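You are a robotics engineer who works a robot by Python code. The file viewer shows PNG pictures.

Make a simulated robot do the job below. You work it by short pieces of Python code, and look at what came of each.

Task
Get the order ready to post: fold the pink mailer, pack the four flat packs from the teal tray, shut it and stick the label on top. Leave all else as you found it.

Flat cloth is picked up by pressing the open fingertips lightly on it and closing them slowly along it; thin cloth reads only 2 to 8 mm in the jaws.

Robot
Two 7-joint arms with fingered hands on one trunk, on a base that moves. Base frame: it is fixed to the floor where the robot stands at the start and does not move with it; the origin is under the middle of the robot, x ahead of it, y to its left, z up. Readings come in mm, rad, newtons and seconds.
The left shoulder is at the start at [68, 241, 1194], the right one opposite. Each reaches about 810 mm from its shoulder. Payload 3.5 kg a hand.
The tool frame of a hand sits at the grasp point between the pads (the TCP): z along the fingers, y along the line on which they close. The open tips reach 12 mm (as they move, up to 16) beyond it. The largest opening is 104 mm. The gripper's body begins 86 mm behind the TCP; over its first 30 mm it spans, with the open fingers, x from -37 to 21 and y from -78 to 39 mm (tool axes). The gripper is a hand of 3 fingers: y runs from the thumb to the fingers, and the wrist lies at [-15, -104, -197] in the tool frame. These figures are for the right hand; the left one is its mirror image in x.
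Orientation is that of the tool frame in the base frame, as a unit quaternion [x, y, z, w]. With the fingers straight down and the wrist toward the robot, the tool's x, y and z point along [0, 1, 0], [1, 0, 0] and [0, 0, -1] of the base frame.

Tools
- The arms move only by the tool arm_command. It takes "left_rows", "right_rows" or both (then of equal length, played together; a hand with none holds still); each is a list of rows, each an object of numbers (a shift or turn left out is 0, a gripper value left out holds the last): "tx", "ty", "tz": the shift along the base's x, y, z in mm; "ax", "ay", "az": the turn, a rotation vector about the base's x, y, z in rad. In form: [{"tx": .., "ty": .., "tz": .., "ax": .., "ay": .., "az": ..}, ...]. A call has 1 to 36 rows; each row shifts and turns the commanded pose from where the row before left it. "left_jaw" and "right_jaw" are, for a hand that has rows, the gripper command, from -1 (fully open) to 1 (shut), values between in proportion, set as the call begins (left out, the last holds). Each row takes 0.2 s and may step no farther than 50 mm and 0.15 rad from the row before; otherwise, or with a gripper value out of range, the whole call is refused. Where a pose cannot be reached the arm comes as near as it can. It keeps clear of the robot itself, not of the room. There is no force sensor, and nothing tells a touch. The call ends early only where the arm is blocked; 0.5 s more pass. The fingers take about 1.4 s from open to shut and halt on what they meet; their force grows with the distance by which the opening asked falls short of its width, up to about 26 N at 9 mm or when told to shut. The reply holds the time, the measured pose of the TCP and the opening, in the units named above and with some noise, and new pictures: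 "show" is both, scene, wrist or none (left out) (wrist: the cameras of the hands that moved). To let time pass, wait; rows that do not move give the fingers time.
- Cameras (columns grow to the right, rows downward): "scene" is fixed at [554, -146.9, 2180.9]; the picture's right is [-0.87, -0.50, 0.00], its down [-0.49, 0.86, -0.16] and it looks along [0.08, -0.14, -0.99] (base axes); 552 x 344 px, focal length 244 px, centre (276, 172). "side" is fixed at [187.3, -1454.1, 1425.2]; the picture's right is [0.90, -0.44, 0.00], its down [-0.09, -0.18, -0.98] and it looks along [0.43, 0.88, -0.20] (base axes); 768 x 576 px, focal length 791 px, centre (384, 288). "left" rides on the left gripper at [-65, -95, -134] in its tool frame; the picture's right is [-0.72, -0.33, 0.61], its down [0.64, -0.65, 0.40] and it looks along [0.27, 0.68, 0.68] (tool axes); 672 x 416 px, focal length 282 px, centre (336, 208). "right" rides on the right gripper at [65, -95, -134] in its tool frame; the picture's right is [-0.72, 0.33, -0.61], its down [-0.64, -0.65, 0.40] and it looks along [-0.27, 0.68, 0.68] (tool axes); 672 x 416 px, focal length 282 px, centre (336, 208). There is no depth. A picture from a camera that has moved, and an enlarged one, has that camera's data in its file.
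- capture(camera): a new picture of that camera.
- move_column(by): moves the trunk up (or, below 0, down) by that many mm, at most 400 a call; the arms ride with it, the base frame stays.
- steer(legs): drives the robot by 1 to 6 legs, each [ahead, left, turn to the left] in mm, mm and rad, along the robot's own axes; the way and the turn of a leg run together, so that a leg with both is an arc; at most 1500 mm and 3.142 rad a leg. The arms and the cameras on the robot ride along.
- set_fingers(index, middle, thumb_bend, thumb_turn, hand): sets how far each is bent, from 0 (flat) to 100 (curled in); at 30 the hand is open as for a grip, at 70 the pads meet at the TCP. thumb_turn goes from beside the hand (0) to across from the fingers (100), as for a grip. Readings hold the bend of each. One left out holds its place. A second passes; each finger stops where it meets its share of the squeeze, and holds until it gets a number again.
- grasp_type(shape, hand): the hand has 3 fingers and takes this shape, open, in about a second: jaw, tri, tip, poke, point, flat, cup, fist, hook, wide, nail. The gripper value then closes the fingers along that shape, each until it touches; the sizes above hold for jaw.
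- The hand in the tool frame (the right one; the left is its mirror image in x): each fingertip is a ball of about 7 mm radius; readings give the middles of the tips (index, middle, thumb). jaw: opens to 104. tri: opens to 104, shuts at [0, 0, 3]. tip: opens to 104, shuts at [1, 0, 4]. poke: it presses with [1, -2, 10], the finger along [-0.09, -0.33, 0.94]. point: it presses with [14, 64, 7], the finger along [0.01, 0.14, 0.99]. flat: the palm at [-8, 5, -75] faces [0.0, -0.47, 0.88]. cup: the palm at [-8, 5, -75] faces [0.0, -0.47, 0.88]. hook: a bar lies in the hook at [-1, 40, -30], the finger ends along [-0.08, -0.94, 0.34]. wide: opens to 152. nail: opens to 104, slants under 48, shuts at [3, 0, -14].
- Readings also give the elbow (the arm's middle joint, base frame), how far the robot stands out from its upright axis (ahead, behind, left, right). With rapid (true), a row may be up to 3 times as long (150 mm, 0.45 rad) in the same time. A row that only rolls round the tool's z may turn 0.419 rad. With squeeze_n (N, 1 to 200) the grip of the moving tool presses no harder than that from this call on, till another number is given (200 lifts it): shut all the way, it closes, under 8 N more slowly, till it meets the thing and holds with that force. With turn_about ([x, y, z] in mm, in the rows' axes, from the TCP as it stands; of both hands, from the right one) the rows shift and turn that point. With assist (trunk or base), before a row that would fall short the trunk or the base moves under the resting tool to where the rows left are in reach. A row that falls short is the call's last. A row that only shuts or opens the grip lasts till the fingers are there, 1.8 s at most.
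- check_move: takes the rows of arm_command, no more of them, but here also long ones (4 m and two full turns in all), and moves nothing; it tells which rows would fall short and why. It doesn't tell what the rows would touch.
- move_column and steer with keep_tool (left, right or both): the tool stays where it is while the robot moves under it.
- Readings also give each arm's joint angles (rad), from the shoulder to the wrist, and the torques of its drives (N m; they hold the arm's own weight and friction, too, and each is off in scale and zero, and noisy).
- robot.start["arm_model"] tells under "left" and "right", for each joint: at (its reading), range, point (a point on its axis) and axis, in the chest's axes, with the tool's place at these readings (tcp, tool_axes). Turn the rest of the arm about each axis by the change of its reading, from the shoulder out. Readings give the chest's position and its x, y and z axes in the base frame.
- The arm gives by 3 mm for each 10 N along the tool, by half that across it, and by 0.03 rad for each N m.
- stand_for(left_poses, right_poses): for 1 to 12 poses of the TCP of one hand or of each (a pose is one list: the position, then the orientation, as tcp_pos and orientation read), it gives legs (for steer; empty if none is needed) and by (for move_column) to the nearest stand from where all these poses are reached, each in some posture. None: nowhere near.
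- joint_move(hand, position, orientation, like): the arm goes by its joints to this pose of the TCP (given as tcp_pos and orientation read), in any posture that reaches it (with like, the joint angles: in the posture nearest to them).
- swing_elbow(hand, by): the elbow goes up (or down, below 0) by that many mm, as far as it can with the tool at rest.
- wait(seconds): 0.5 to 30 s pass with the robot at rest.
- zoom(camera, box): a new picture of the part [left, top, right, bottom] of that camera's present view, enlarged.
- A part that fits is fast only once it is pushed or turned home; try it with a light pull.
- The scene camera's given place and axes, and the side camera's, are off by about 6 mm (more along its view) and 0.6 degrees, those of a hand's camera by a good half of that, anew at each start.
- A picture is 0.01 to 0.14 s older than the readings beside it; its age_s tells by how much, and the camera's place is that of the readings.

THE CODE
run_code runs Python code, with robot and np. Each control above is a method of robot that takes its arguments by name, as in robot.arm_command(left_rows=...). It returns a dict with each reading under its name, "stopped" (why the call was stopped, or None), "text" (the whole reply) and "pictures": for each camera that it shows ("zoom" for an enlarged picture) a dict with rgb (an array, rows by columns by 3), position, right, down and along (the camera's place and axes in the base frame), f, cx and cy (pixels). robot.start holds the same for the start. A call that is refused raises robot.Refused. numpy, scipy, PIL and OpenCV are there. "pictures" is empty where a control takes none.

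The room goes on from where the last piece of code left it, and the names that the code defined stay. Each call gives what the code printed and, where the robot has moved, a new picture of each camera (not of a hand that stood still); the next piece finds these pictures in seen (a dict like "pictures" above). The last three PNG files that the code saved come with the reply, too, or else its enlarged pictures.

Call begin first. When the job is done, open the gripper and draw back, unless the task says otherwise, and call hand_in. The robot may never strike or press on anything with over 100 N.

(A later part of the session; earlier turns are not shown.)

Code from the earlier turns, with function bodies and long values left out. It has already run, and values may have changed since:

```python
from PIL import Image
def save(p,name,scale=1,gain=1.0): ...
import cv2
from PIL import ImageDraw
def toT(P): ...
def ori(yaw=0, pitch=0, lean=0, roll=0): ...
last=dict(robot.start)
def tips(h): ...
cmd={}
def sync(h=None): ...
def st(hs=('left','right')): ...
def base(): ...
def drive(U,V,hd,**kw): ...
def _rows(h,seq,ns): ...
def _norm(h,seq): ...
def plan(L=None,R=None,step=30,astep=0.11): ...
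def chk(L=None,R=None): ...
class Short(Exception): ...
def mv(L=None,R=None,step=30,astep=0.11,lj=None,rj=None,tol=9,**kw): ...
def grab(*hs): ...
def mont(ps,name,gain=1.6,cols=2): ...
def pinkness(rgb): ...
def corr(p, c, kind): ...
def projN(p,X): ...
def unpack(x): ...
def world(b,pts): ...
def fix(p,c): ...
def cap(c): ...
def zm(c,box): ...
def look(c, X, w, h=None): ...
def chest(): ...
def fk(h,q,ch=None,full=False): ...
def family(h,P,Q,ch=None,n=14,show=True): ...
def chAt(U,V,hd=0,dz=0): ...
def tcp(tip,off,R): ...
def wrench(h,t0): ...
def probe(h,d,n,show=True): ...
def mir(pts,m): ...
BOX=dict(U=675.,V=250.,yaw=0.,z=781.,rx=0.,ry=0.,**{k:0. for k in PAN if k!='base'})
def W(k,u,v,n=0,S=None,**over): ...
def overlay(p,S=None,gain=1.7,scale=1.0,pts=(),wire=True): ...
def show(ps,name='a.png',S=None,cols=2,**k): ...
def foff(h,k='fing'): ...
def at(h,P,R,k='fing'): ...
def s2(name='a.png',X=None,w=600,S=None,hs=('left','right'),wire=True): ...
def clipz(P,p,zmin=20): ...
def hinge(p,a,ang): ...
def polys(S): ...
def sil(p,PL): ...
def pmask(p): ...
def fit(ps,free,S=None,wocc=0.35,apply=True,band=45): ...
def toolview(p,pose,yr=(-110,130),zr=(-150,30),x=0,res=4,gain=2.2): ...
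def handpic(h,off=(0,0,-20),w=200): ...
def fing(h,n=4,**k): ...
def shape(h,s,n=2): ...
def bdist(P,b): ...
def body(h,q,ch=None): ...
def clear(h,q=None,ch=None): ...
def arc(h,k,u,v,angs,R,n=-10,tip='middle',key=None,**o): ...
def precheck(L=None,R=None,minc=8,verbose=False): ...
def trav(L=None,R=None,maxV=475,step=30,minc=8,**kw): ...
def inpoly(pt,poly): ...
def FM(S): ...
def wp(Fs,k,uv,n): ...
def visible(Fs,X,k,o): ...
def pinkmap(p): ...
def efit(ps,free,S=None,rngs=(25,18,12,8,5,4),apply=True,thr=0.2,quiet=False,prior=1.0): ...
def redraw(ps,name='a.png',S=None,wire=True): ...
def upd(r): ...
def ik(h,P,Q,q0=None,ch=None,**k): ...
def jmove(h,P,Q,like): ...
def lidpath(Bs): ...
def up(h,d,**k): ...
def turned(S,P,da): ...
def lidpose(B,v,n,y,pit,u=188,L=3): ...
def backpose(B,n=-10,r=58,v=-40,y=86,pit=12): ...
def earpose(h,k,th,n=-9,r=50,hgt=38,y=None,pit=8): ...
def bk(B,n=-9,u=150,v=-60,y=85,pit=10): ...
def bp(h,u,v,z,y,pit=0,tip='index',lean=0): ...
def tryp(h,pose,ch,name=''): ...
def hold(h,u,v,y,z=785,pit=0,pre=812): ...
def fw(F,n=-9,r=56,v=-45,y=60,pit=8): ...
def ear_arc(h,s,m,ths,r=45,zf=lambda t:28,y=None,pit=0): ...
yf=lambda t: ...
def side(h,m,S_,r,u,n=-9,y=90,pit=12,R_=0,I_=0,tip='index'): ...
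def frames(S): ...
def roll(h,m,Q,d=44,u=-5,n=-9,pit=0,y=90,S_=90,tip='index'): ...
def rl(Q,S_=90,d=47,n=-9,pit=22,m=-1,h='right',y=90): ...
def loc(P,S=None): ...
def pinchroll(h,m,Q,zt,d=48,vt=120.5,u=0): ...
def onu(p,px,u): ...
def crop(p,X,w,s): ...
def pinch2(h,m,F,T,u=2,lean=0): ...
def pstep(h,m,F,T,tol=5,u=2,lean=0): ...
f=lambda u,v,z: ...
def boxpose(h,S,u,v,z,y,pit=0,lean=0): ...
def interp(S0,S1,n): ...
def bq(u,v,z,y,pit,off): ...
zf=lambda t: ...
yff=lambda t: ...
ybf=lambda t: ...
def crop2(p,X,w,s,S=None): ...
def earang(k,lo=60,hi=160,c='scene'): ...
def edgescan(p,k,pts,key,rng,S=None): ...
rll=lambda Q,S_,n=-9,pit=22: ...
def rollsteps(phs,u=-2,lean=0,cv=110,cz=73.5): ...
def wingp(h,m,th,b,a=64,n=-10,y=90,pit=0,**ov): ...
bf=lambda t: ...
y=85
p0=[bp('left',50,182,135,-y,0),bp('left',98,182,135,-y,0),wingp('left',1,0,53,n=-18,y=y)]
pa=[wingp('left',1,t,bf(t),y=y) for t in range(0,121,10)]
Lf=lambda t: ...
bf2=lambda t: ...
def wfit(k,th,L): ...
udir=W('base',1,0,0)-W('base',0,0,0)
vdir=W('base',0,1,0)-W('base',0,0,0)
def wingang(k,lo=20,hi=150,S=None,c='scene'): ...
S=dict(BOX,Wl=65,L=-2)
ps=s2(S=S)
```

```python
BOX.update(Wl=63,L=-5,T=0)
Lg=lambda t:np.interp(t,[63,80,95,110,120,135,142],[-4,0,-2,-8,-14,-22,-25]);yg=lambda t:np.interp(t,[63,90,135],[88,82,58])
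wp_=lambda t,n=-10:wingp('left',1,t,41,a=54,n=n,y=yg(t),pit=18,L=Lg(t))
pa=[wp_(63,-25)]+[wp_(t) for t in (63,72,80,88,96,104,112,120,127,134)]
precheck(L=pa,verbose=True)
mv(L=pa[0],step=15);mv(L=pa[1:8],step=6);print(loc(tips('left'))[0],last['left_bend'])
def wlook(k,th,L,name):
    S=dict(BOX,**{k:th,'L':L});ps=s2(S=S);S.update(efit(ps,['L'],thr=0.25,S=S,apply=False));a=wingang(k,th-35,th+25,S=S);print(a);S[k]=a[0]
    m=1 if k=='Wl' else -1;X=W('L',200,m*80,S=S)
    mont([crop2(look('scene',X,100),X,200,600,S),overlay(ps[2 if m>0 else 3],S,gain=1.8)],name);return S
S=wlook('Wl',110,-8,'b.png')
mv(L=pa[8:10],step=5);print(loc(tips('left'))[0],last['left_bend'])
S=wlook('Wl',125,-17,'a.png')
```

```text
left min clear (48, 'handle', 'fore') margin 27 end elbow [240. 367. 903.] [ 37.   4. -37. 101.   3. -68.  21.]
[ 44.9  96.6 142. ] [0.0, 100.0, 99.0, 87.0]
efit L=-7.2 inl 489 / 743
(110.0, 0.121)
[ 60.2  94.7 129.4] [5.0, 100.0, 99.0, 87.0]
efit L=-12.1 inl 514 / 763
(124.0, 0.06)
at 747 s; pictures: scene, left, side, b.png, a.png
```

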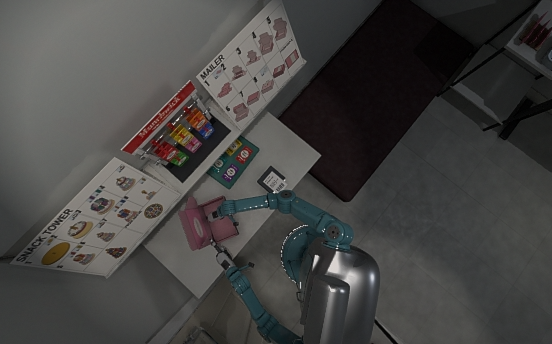

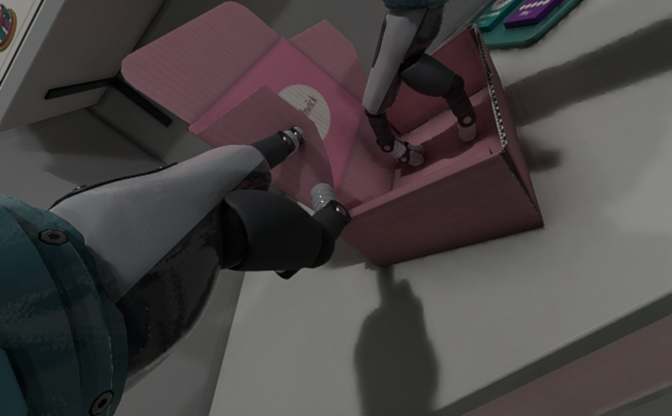

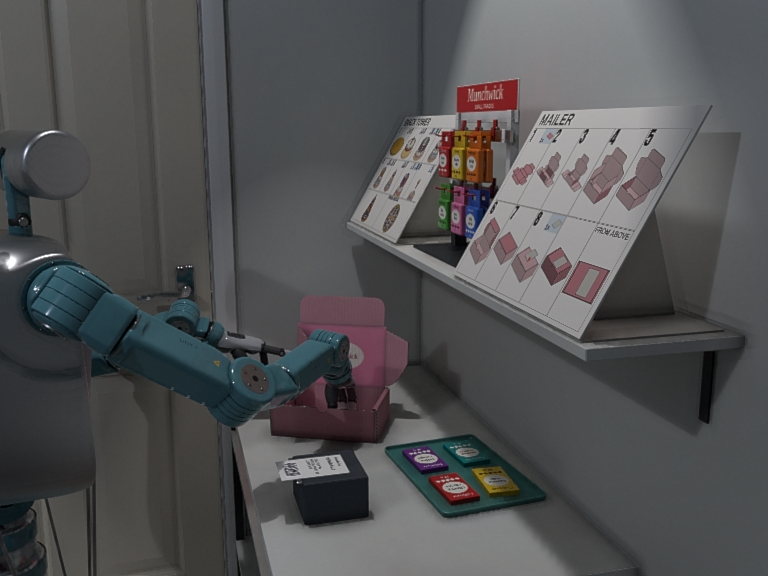

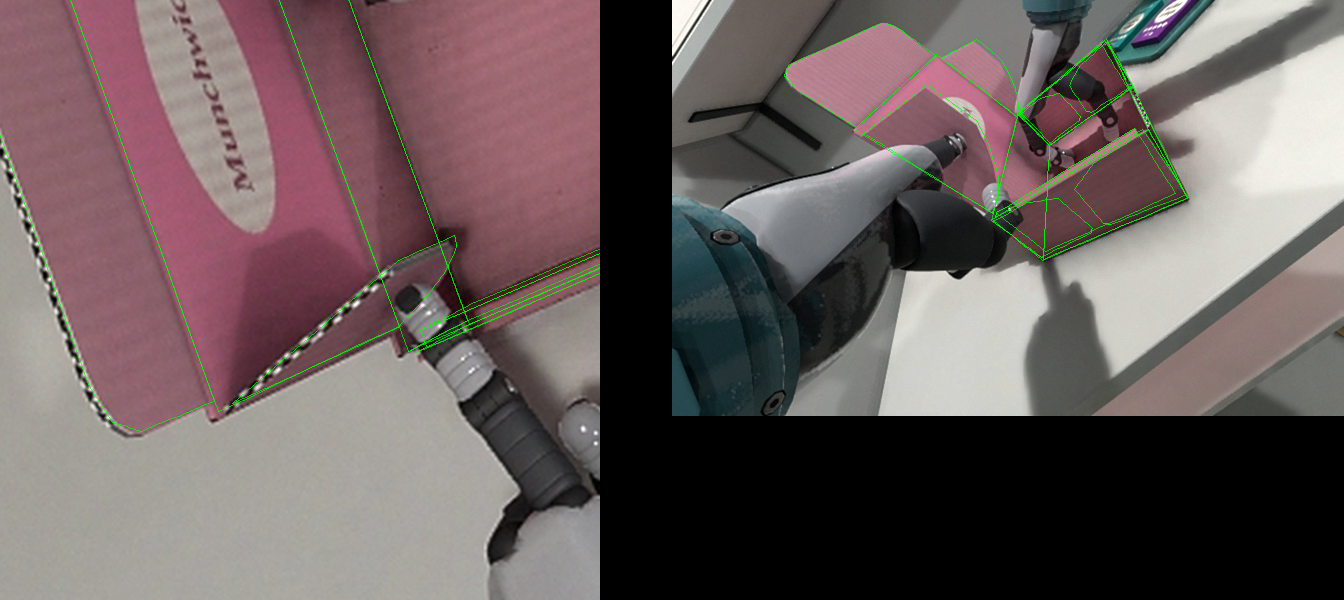

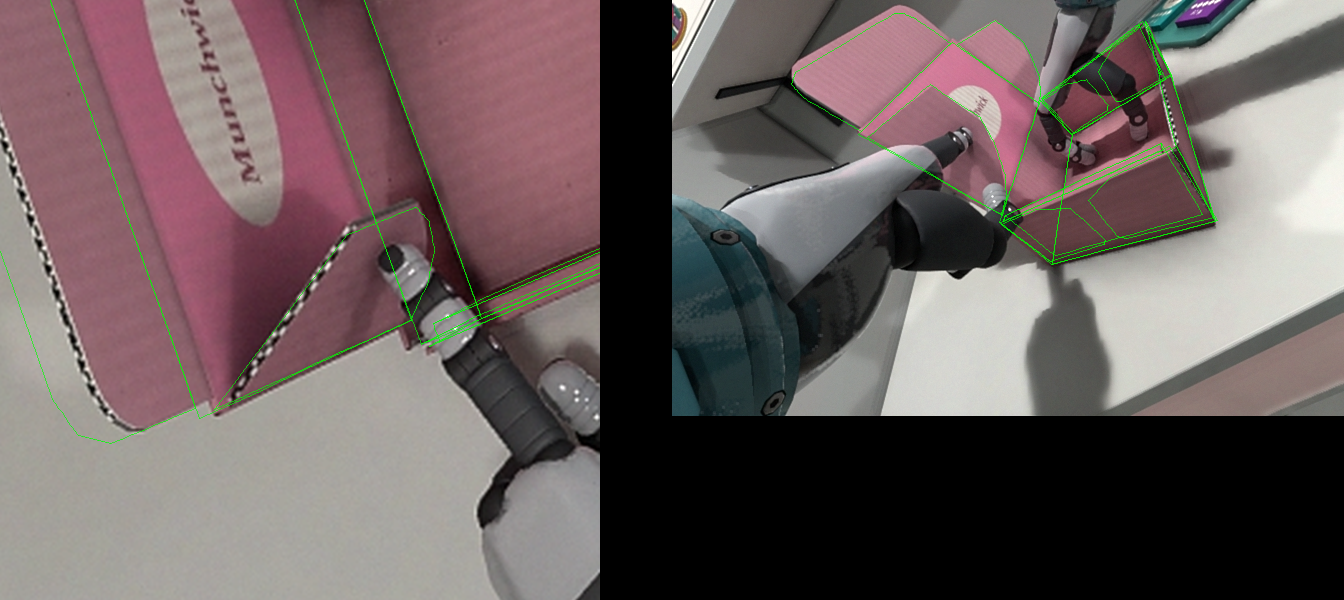

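```python
def wlook(k,th,L,name):
    S=dict(BOX,**{k:th,'L':L});m=1 if k=='Wl' else -1;X=W('L',200,m*80,S=S);p=look('scene',X,100)
    S['L']=edgescan(p,'T',[(338.7,m*70),(338.7,0)],'L',np.arange(L-15,L+15,.5),S=S)[0]
    a=edgescan(p,k,[(265,m*108),(245,m*161)],k,np.arange(th-30,th+25,1.),S=S);print('L',S['L'],k,a);S[k]=a[0]
    mont([crop2(p,X,200,600,S),overlay(cap('left' if m>0 else 'right'),S,gain=1.8)],name);return S
mv(L=(cmd['left'][0]-vdir*6.5+udir*3,),step=3);print(loc(tips('left'))[0],last['left_bend'])
S=wlook('Wl',132,-8,'b.png')
mv(L=[(cmd['left'][0]+vdir*25-udir*15,),(cmd['left'][0]+vdir*80-udir*25,)],step=8)
S=wlook('Wl',92,-6,'a.png');BOX.update(Wl=S['Wl'],L=S['L'])
```

```text
[ 53.5  74.7 147.3] [0.0, 100.0, 99.0, 87.0]
L 0.5 Wl (125.0, -0.005)
L 3.0 Wl (94.0, 0.116)
at 751 s; pictures: scene, left, side, b.png, a.png
```

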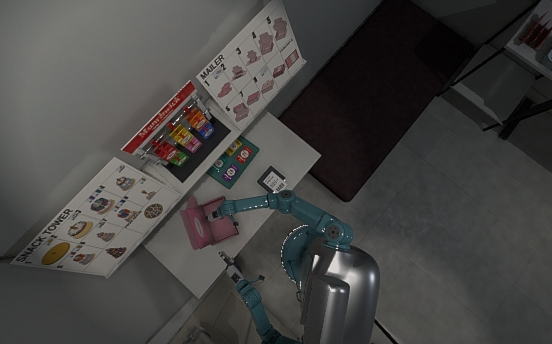

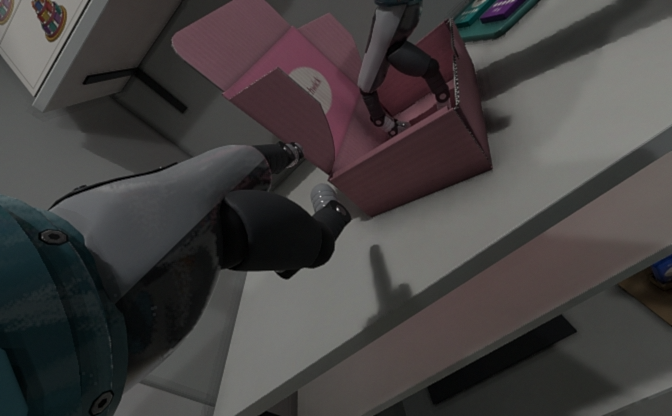

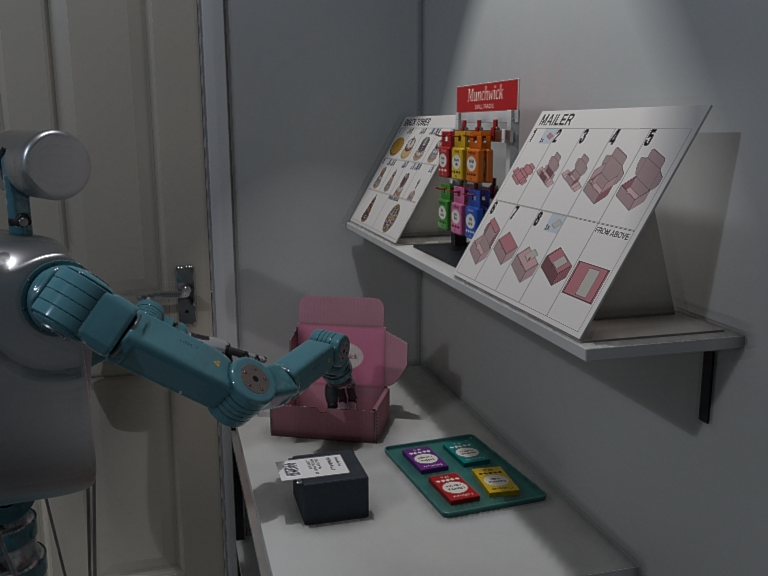

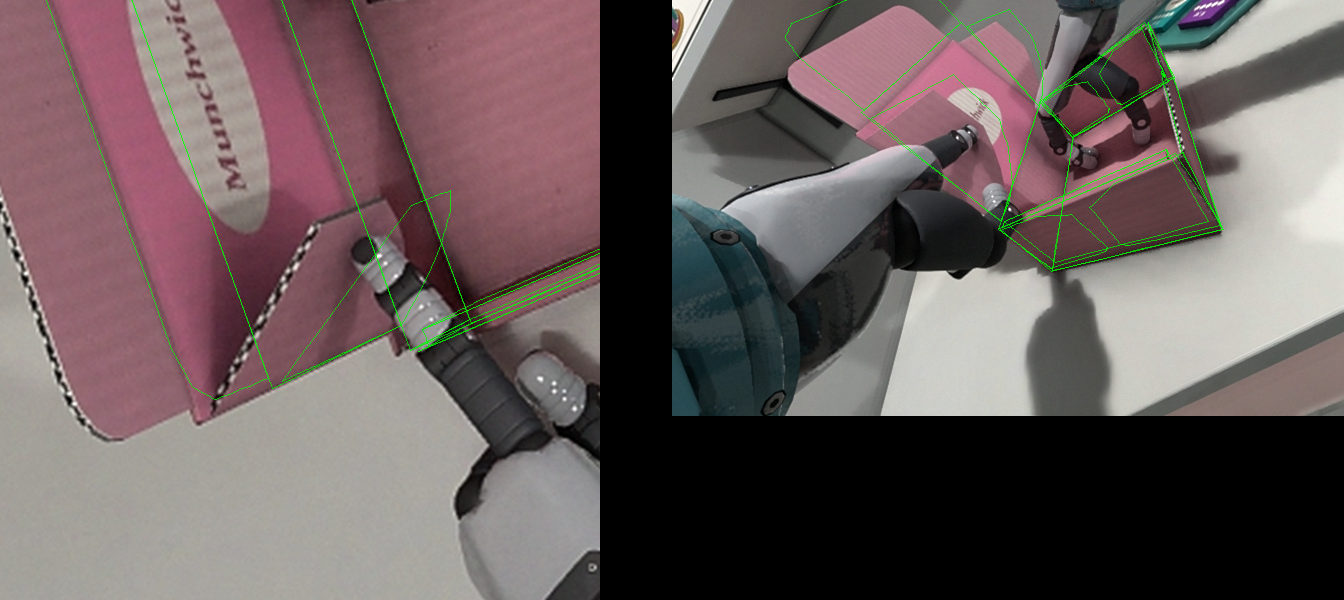

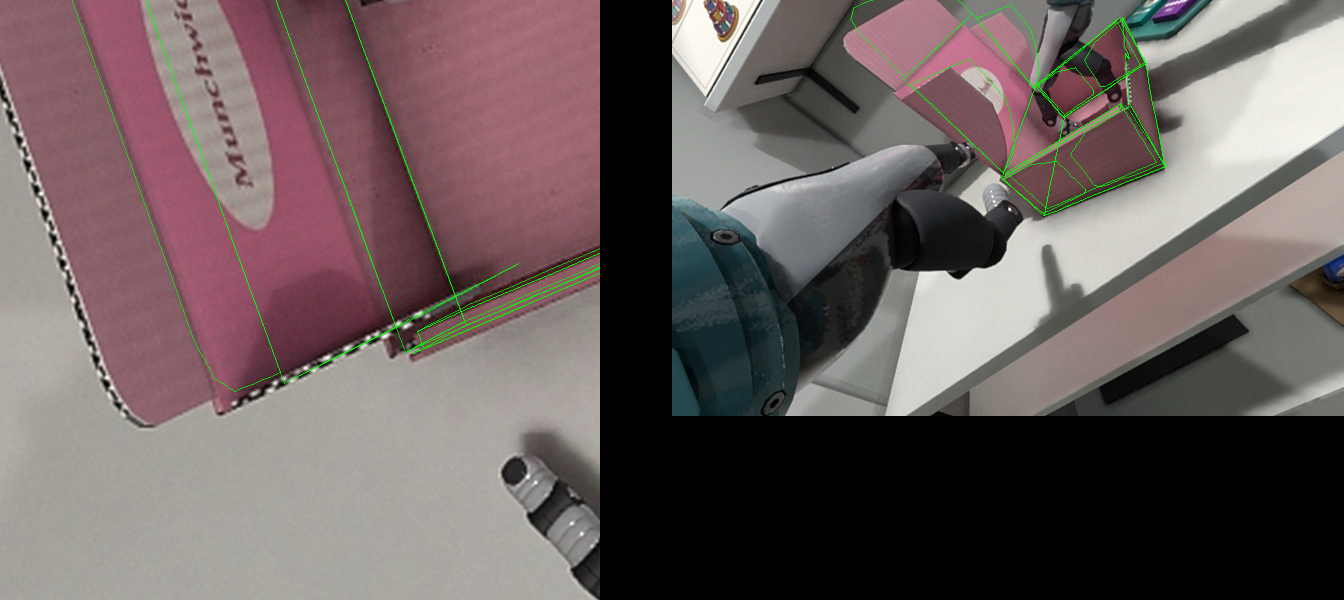

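```python
BOX.update(B=85.5,L=-5,Wl=93)
trav(L=[((480,380,960),ori(-5,15))],maxV=480)
up('right',22);sync('right')
mv(R=(cmd['right'][0]+[0,0,85],),rj=1-34/52)
ps=s2();efit(ps,['U','V','yaw','L','F','Wr'],thr=0.25)
S1=dict(BOX,U=725,V=140,yaw=-10);vg=-15
path=[boxpose('right',S,-73,vg,42,0) for S in interp(BOX,S1,10)]
pre=[boxpose('right',BOX,-73,vg,115,0),boxpose('right',BOX,-73,vg,42,0)]
precheck(R=pre+path,verbose=True)
mv(R=pre,step=18)
mv(R=[(None,)]*5,rj=1,squeeze_n=20);print(last['right_opening'],loc(tips('right')).round(1).tolist())
mv(R=path,step=10,astep=0.05)
S=dict(S1,yaw=-5,V=145);ps=s2(S=S);S.update(efit(ps,['U','V','yaw'],thr=0.25,S=S,apply=False));BOX.update(S)
mv(R=[(None,)]*3,rj=1-30/52)
mv(R=(cmd['right'][0]+[0,0,80],),step=15)
ps=s2();efit(ps,['U','V','yaw','L','F','Wr'],thr=0.25);redraw(ps);st()
```

```text
left elbow -> [154.6 439.7 903. ]
{'left': ((59, 'wall', 'elbow'), [146.0, 482.0, 925.0])}
efit U=778.2 V=208.0 yaw=64.1 L=-1.7 F=84.7 Wr=29.0 inl 593 / 863
right min clear (71, 'printer', 'elbow') margin 3 end elbow [ 481. -106.  906.] [  37.   13.  -42.  109.   -9. -112.   71.]
0.0 [[-69.0, -11.5, 36.2], [-67.4, -27.8, 38.6], [-79.8, -18.6, 39.3]]
efit U=721.3 V=155.0 yaw=-0.0 inl 615 / 885
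efit U=721.3 V=152.9 yaw=-1.2 L=-1.0 F=84.9 Wr=25.5 inl 581 / 884
left tcp [479.4 379.6 960.2] err [-0.6 -0.4  0.2] rot err 0.2 open 51.8 elbow [145.3 480.1 928.4] q [ 32.  31. -17. 139.  40. -89.  16.]
   tips [[566.0, 362.0, 1009.8], [458.2, 391.5, 1013.3], [500.3, 360.1, 994.3]] bend [0.0, 100.0, 99.0, 87.0]
right tcp [650.5 138.  903.3] err [-0.   0.1  0.3] rot err 0.6 open 29.3 elbow [418.6  -9.5 904.8] q [  34.  -11.  -21.  115.  -36. -115.   37.]
   tips [[673.0, 139.8, 898.9], [670.8, 123.1, 899.0], [627.7, 142.8, 900.0]] bend [58.0, 58.0, 59.0, 100.0]
at 770 s; pictures: scene, right, left, side, a.png
```

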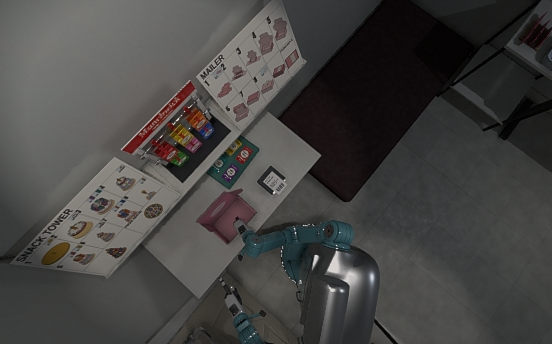

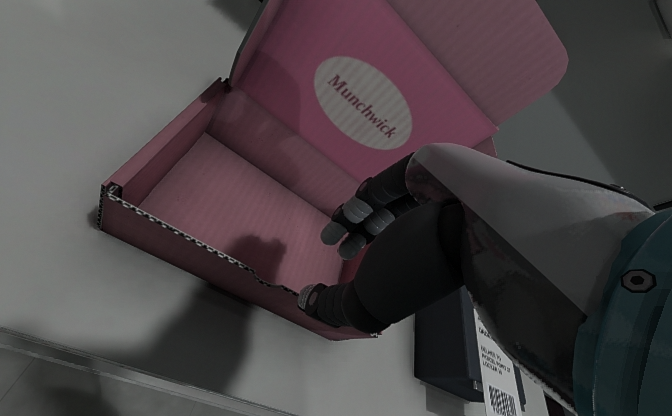

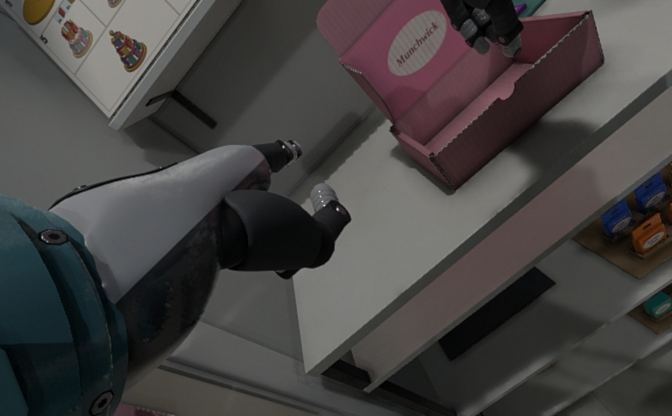

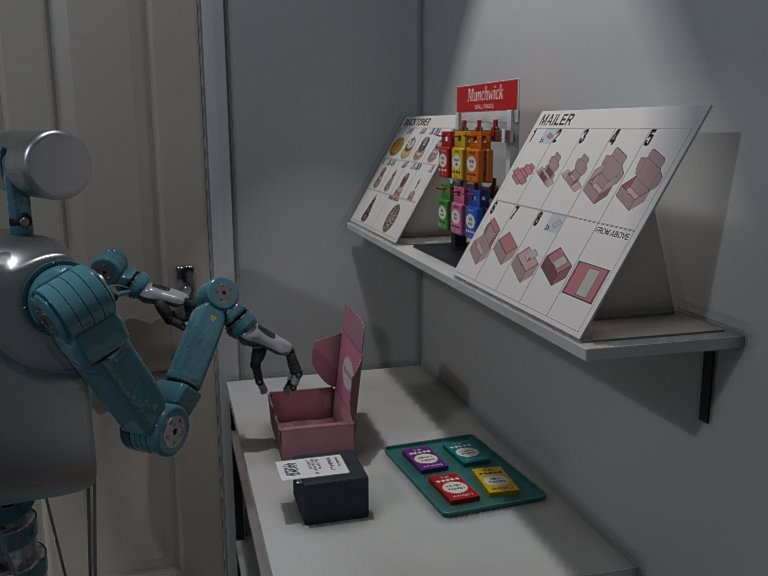

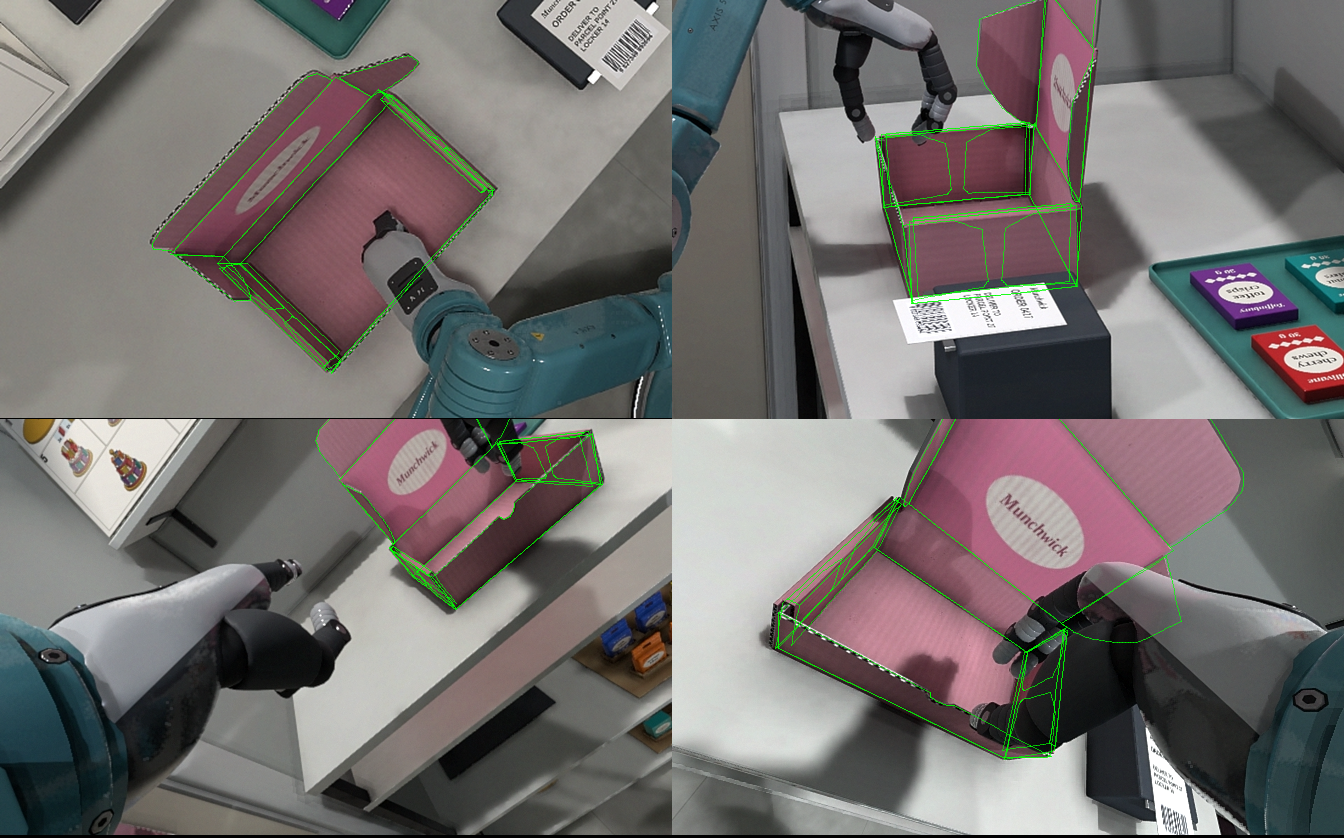

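```python
def topview(p,U0,U1,V0,V1,z,res=3,gain=2.0,grid=20):
    us=np.arange(U1,U0,-1/res);vs=np.arange(V1,V0,-1/res)
    X=np.stack(np.broadcast_arrays(us[:,None],vs[None,:],z),-1);xy,_=projN(p,X)
    im=Image.fromarray(np.clip(cv2.remap(p['rgb'],(xy[...,0]-.5).astype(np.float32),(xy[...,1]-.5).astype(np.float32),cv2.INTER_CUBIC)*float(gain),0,255).astype(np.uint8));d=ImageDraw.Draw(im,'RGBA')
    for u in range(int(np.ceil(U0/grid))*grid,int(U1),grid): d.line([0,(U1-u)*res,im.width,(U1-u)*res],fill=(255,255,255,50));d.text((0,(U1-u)*res),str(u),fill=(255,255,0))
    for v in range(int(np.ceil(V0/grid))*grid,int(V1),grid): d.line([(V1-v)*res,0,(V1-v)*res,im.height],fill=(255,255,255,50));d.text(((V1-v)*res,0),str(v),fill=(255,255,0))
    return im
X=(965,-95,795);pa_=look('scene',X,330);pb_=look('side',X,330)
mont([topview(p,840,1100,-260,70,796,res=2.3) for p in (pa_,pb_)],'a.png')
print([k for k in last]);print(last.get('extent'),last['text'][-900:])
```

```text
['stopped', 'text', 'time_s', 'left_tcp_pos', 'left_orientation', 'left_opening', 'left_shape', 'left_bend', 'left_fingertips', 'left_joint angles', 'left_joint torques', 'left_elbow', 'right_tcp_pos', 'right_orientation', 'right_opening', 'right_shape', 'right_bend', 'right_fingertips', 'right_joint angles', 'right_joint torques', 'right_elbow', 'trunk travel left (down, up)', 'robot x, y, heading', 'stands out', 'chest position', 'chest axes', 'pictures', 'arm_model', "left joints allow a turn about the tool's z of", "right joints allow a turn about the tool's z of", 'right hand out of reach, approached as far as the arm can', 'left hand out of reach, approached as far as the arm can']
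None ]]
left_joint angles: [0.559, 0.539, -0.293, 2.419, 0.693, -1.552, 0.272]
left_joint torques: [8.08, 3.46, 4.19, 1.9, -0.19, 1.03, 0.0]
left_elbow: [235.8, 442.7, 928.4]
right_tcp_pos: [664.9, 9.0, 903.3]
right_orientation: [0.824, 0.567, 0.004, 0.002]
right_opening: 29.3
right_shape: jaw
right_bend: [58.0, 58.0, 59.0, 100.0]
right_fingertips: [[5.6, 21.8, 4.6], [-11.2, 22.5, 4.4], [0.9, -23.3, 3.1]]
right_joint angles: [0.59, -0.187, -0.372, 2.002, -0.628, -2.011, 0.648]
right_joint torques: [9.28, -3.21, -0.82, 3.68, -0.29, 0.41, 0.06]
right_elbow: [408.8, -90.6, 904.8]
right joints allow a turn about the tool's z of: [0.0, -4.538]
trunk travel left (down, up): [-257.0, 497.0]
robot x, y, heading: [143.3, 8.4, 0.269]
stands out: [547.0, 240.0, 457.0, 302.0]
chest position: [201.2, 30.5, 1162.6]
chest axes: [[0.9493, 0.2677, -0.1648], [-0.2714, 0.9625, 0.0001], [0.1587, 0.0446, 0.9863]]
at 770 s; pictures: a.png
```

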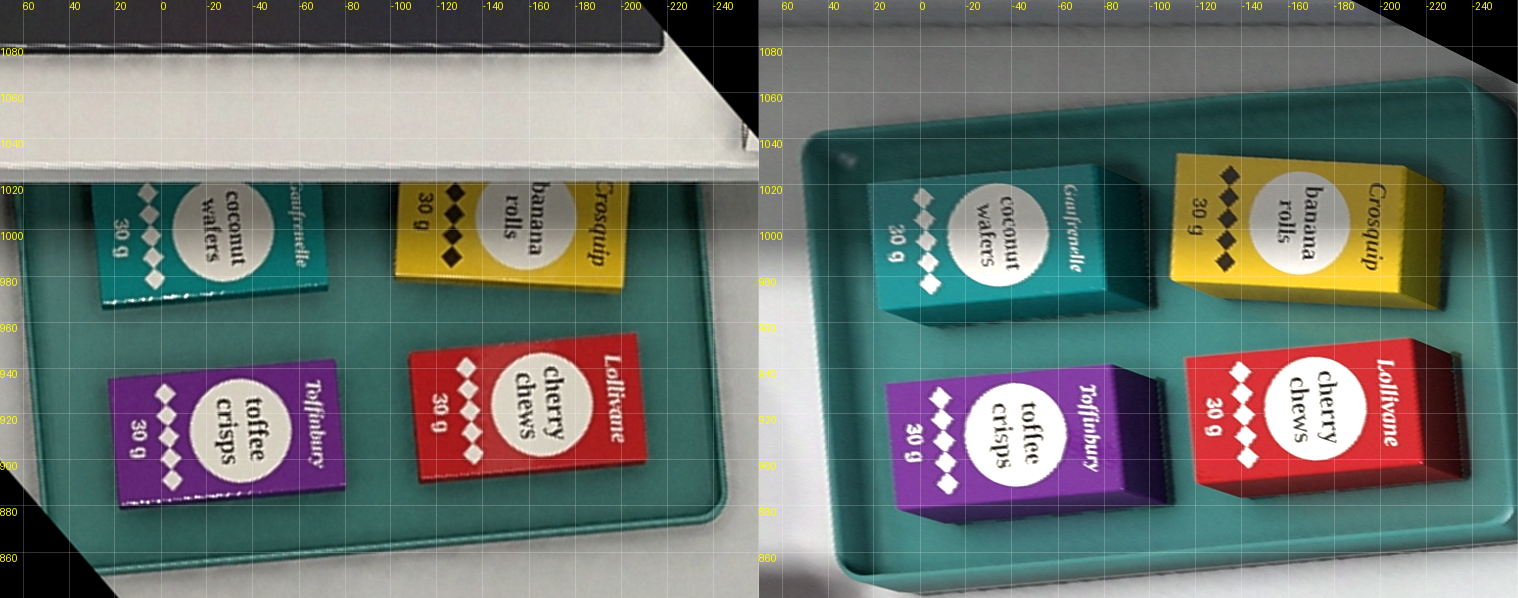

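```python
PK={'purple':(911.6,-28.5,4.9),'red':(923,-159,5.1),'teal':(999.5,-21.5,4.7),'yellow':(1006,-152.5,-3.1)}
p=look('scene',(350,36,200),900)
topview(p,0,700,-320,380,200,res=1.2,grid=50,gain=2.5).save('a.png')
KP={k:(np.array([v[0],v[1],794.]),ori(v[2],1)) for k,v in PK.items() if k in('teal','yellow','purple')}
KP['place1']=(W('base',8,38,13),ori(BOX['yaw']+90,1));KP['place2']=(W('base',8,-38,13),ori(BOX['yaw']+90,1))
for b in ((230,40,10,-60),(260,40,10,-60),(230,20,20,-60),(260,20,15,0)):
    print(b);ch=chAt(*b)
    for k,pz in KP.items(): tryp('right',pz,ch,k)
```

```text
(230, 40, 10, -60)
purple margin 45 (71, 'printer', 'elbow') q [ 70.  30. -63.  80.  34. -70.  52.] elbow [ 616. -259.  976.] wrist in chest [ 500. -200.  -31.]
teal margin 25 (65, 'printer', 'elbow') q [ 71.   2. -17.  38.   6. -61.  16.] elbow [ 626. -129.  979.] wrist in chest [ 586. -209.  -17.]
yellow margin 35 (45, 'printer', 'elbow') q [ 66.  12.  -7.  46.   6. -65.  11.] elbow [ 621. -188.  959.] wrist in chest [ 570. -324.  -19.]
place1 margin 36 (53, 'printer', 'elbow') q [ 71.  13. -69.  80.  73. -62. -21.] elbow [ 625. -170.  967.] wrist in chest [463. -56. -37.]
place2 margin 49 (50, 'printer', 'elbow') q [ 67.  26. -66.  92.  76. -64. -23.] elbow [ 613. -240.  960.] wrist in chest [ 448. -130.  -40.]
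(260, 40, 10, -60)
purple margin 41 (74, 'printer', 'elbow') q [ 68.  33. -63.  89.  33. -74.  56.] elbow [ 638. -276.  970.] wrist in chest [ 471. -195.  -36.]
teal margin 37 (46, 'printer', 'elbow') q [ 67.  14. -40.  56.  22. -67.  31.] elbow [ 651. -182.  960.] wrist in chest [ 557. -203.  -22.]
yellow margin 48 (53, 'printer', 'elbow') q [ 63.  28. -36.  62.  27. -67.  29.] elbow [ 637. -258.  956.] wrist in chest [ 541. -318.  -24.]
place1 margin 38 (48, 'printer', 'elbow') q [ 70.  15. -71.  88.  70. -62. -14.] elbow [ 652. -181.  962.] wrist in chest [434. -50. -42.]
place2 margin 44 (50, 'printer', 'elbow') q [ 66.  28. -67. 100.  72. -63. -17.] elbow [ 638. -251.  955.] wrist in chest [ 419. -125.  -45.]
(230, 20, 20, -60)
purple margin 41 (78, 'printer', 'fore') q [ 64.  43. -59.  91.  34. -74.  58.] elbow [ 643. -280.  975.] wrist in chest [ 465. -274.  -37.]
teal margin 47 (44, 'printer', 'elbow') q [ 65.  24. -36.  59.  24. -68.  32.] elbow [ 655. -189.  958.] wrist in chest [ 549. -297.  -23.]
yellow margin 48 (59, 'printer', 'elbow') q [ 59.  38. -32.  64.  30. -67.  32.] elbow [ 640. -266.  959.] wrist in chest [ 513. -408.  -29.]
place1 margin 48 (49, 'printer', 'elbow') q [ 68.  25. -66.  90.  70. -61. -13.] elbow [ 658. -183.  963.] wrist in chest [ 454. -125.  -39.]
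place2 margin 42 (56, 'printer', 'elbow') q [ 63.  38. -62. 102.  73. -62. -16.] elbow [ 644. -254.  961.] wrist in chest [ 426. -196.  -44.]
(260, 20, 15, 0)
purple margin 40 (41, 'printer', 'elbow') q [ 46.  26. -38.  88.  15. -75.  44.] elbow [ 608. -247.  947.] wrist in chest [ 468. -220.  -97.]
teal margin 27 (54, 'printer', 'elbow') q [ 55.   4. -10.  56.  -1. -64.  18.] elbow [ 631. -141.  968.] wrist in chest [ 553. -236.  -83.]
yellow margin 37 (40, 'printer', 'elbow') q [ 49.  14.  -1.  63.   4. -66.  13.] elbow [ 623. -202.  954.] wrist in chest [ 527. -349.  -88.]
place1 margin 38 (53, 'printer', 'elbow') q [ 57.  15. -61.  85.  59. -62. -19.] elbow [ 634. -174.  967.] wrist in chest [ 443.  -73. -101.]
place2 margin 47 (60, 'printer', 'elbow') q [ 53.  28. -59.  97.  63. -62. -21.] elbow [ 627. -248.  968.] wrist in chest [ 422. -146. -105.]
at 770 s; pictures: a.png
```

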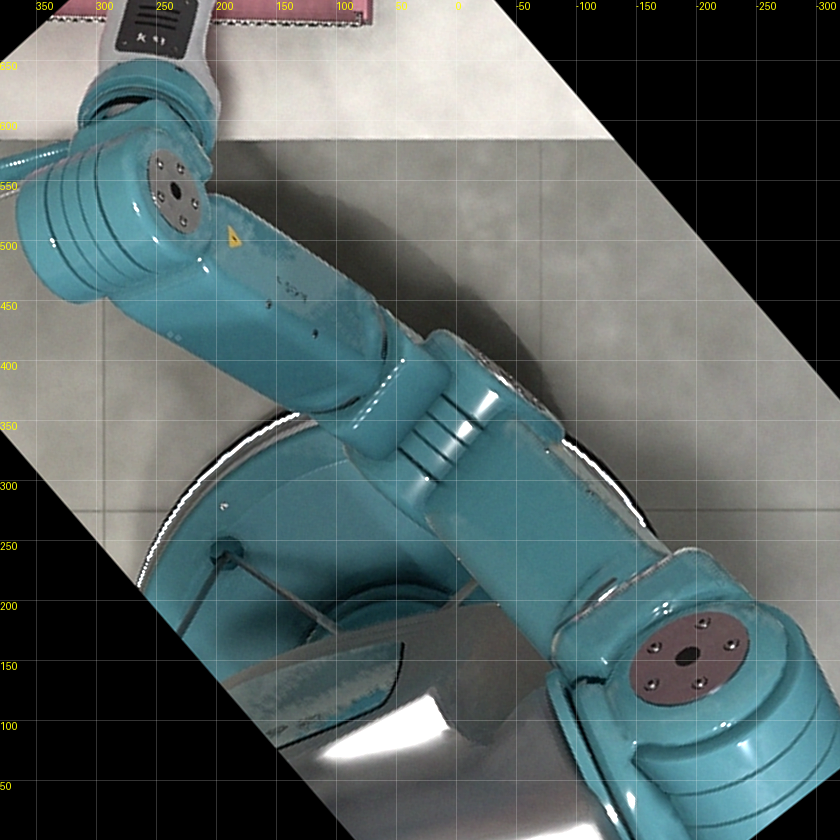

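```python
shape('left','jaw')
PL=(np.array([740,385,900.]),ori(5,10));PR=(np.array([790,-60,930.]),ori(10,0))
ch=chAt(260,20,15)
for h,P in(('left',PL),('right',PR)):
    q,e=ik(h,*P,np.array(last[h+'_joint angles']),ch);print(h,e,np.degrees(q).round(),clear(h,q,ch),fk(h,q,ch,True)[2][3].round())
trav(L=[((600,390,940),ori(0,10)),PL],maxV=470)
trav(R=[((660,60,930),ori(10,0)),((700,-40,935),ori(12,0)),PR])
drive(200,28,21,keep_tool='both');print(clear('left'),clear('right'),toT(last['left_elbow']))
drive(260,20,15,keep_tool='both');print(clear('left'),clear('right'));st()
```

```text
left 3.0823502239747966e-05 [ 34.  27. -17. 116.  24. -83.  18.] (69, 'handle', 'elbow') [373. 443. 925.]
right 3.1360512645831294e-05 [  33.   -5.    0.  128.   -9. -115.   -0.] (33, 'printer', 'elbow') [ 536. -122.  895.]
{'left': ((80, 'handle', 'elbow'), [329.0, 413.0, 1004.0])}
{'right': ((76, 'printer', 'elbow'), [500.0, -97.0, 920.0])}
base [202.5  34.7] 21.627831871380984
(49, 'handle', 'elbow') (54, 'printer', 'elbow') [350.4 444.4 962.4]
base [256.8  19.6] 14.86692988883727
(33, 'handle', 'elbow') (39, 'printer', 'elbow')
left tcp [736.9 385.8 900.1] err [0. 0. 0.] rot err 0.0 open 101.9 elbow [361.9 468.6 949.2] q [ 37.  36. -23. 116.  29. -78.  25.]
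   tips [[796.3, 385.0, 907.9], [794.8, 401.8, 906.0], [679.2, 380.9, 888.0]] bend [30.0, 30.0, 30.0, 97.0]
right tcp [789.8 -60.  930.3] err [0. 0. 0.] rot err 0.0 open 29.3 elbow [ 531.  -123.   895.8] q [  34.   -6.   -1.  127.  -10. -113.   -0.]
   tips [[810.3, -50.8, 925.9], [813.9, -67.2, 926.0], [766.7, -63.1, 927.0]] bend [58.0, 58.0, 59.0, 100.0]
at 789 s; pictures: scene, right, left, side
```

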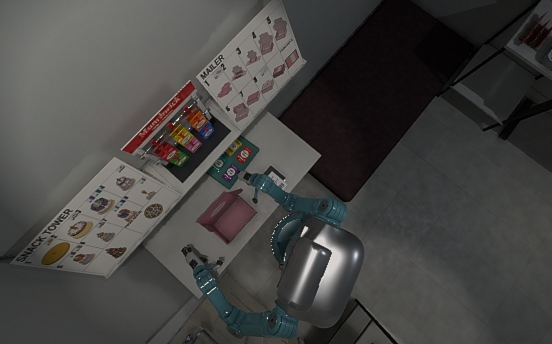

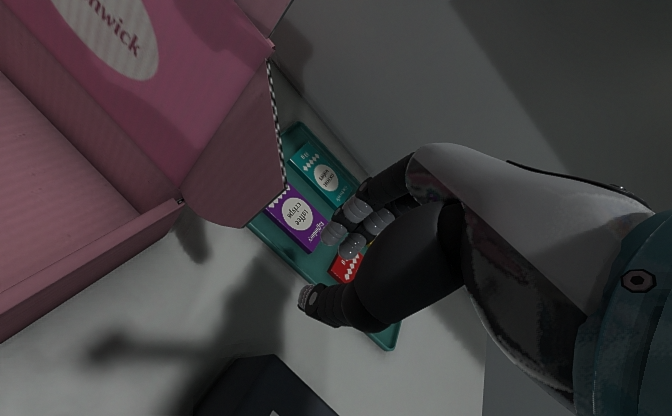

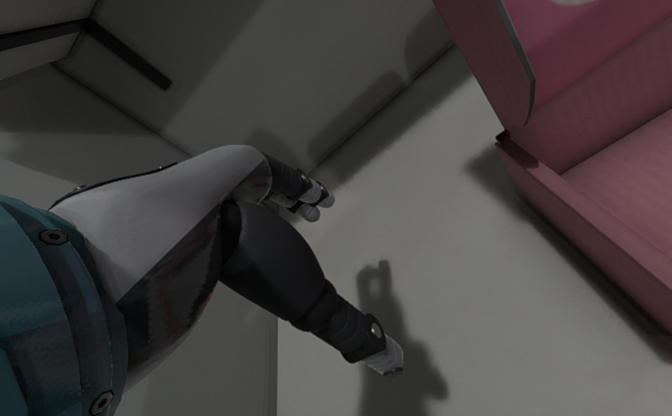

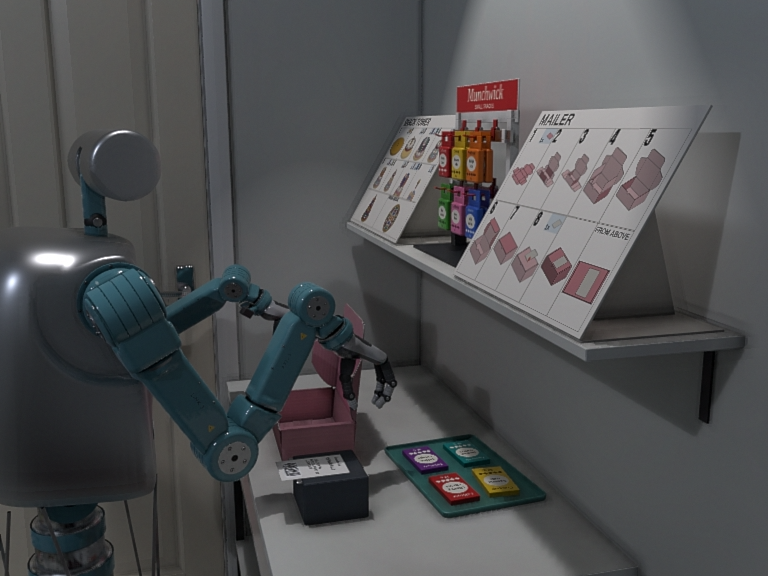

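```python
upd(robot.swing_elbow(hand='right',by=80));print(toT(last['right_elbow']),clear('right'))
ps=s2();efit(ps,['U','V','yaw','L','F','Wr'],thr=0.25)
mv(L=(None,),lj=1-34/52)
g=lambda z,dv=0:(W('base',-73,35+dv,z),ori(BOX['yaw'],8))
pre=[((650,370,905),ori(0,10)),g(120)]
precheck(L=pre+[g(42),g(42,62)],verbose=True)
trav(L=pre,maxV=470);mv(L=g(42),step=15)
mv(L=[(None,)]*5,lj=1,squeeze_n=15);print(last['left_opening'])
mv(L=g(42,62),step=8)
mv(L=[(None,)]*3,lj=1-30/52);mv(L=(cmd['left'][0]+[0,0,80],),step=15)
trav(L=[((660,390,905),ori(3,10))],maxV=470)
BOX.update(V=BOX['V']+55,yaw=BOX['yaw']-4);ps=s2();efit(ps,['U','V','yaw'],thr=0.25);efit(ps,['U','V','yaw','L','F','Wr'],thr=0.25);redraw(ps)
```

```text
[ 604.9 -312.7  978.8] (103, 'printer', 'elbow')
efit U=721.8 V=152.6 yaw=-1.4 L=-0.9 F=91.5 Wr=25.5 inl 421 / 555
left min clear (29, 'handle', 'elbow') margin 5 end elbow [320. 442. 914.] [ 25.  34. -42. 131.   9. -79.  40.]
left elbow -> [333.3 439.8 912.8]
{'left': ((170, 'handle', 'upper'), [377.0, 350.0, 889.0])}
0.0
{'left': ((55, 'handle', 'fore'), [300.0, 469.0, 932.0])}
efit U=715.8 V=206.6 yaw=-6.8 inl 361 / 524
efit U=715.4 V=206.5 yaw=-6.9 L=-1.2 F=85.3 Wr=25.2 inl 382 / 539
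at 810 s; pictures: scene, left, side, a.png
```

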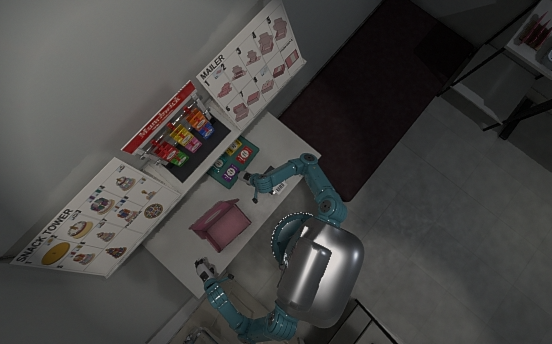

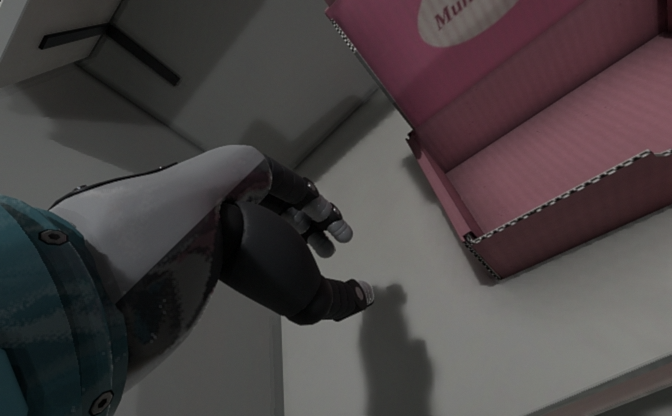

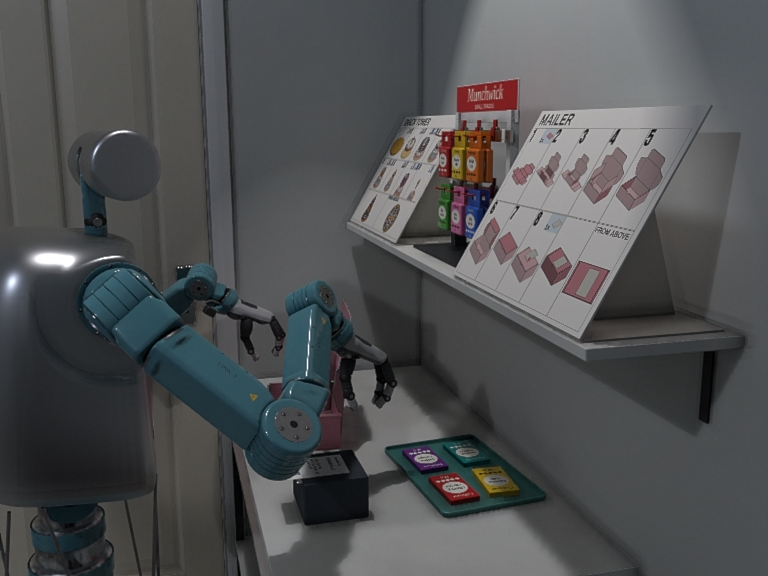

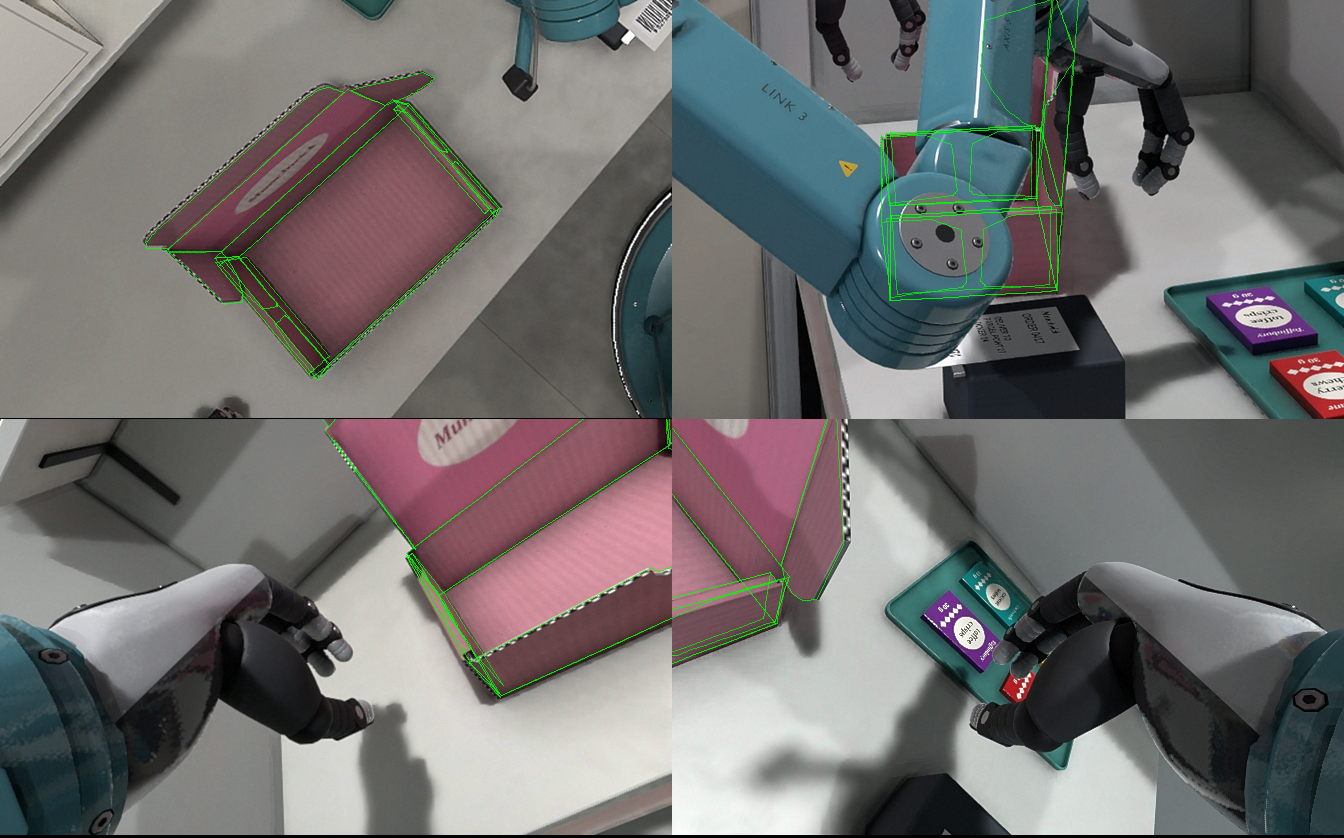

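```python
def packpts(k,z=793.5,L=99,Wd=56):
    U,V,y=PK[k];c,s=np.cos(np.radians(y)),np.sin(np.radians(y))
    return np.array([[U+a*c-b*s,V+a*s+b*c,z] for a,b in((Wd/2,L/2),(Wd/2,-L/2),(-Wd/2,-L/2),(-Wd/2,L/2))])
def pov(p,ks=None,gain=2.2,scale=1.0,z=793.5):
    im=overlay(p,gain=gain,scale=scale,wire=False);d=ImageDraw.Draw(im)
    for k in ks or PK:
        xy=projN(p,packpts(k,z))[0]*scale;d.line([tuple(a) for a in list(xy)+[xy[0]]],fill=(0,255,0))
    for t in tips('right'):
        xy=projN(p,np.r_[t[:2],z])[0]*scale;d.ellipse([xy[0]-3,xy[1]-3,xy[0]+3,xy[1]+3],outline=(255,255,0))
    return im
def above(k,z,dU=0): U,V,y=PK[k];return (np.array([U+dU,V,z]),ori(y,0.5))
mv(R=(None,),rj=1-66/52,squeeze_n=200)
trav(R=[above('purple',900),above('purple',825)]);st(['right'])
q=look('right',np.r_[PK['purple'][:2],794],170);q2=look('side',np.r_[PK['purple'][:2],800],100)
mont([pov(q),pov(q2)],'a.png')
topview(q,860,1000,-110,50,793.5,res=4).save('b.png')
```

```text
{'right': ((62, 'printer', 'elbow'), [622.0, -251.0, 966.0])}
right tcp [912.8 -27.9 824.8] err [ 1.2  0.6 -0.2] rot err 0.3 open 65.5 elbow [ 622.1 -250.8  965.6] q [ 52.  27. -41.  88.  19. -79.  45.]
   tips [[951.9, -17.8, 821.2], [953.6, -35.0, 820.8], [872.4, -31.2, 821.9]] bend [45.0, 45.0, 45.0, 100.0]
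at 814 s; pictures: scene, right, side, a.png, b.png
```

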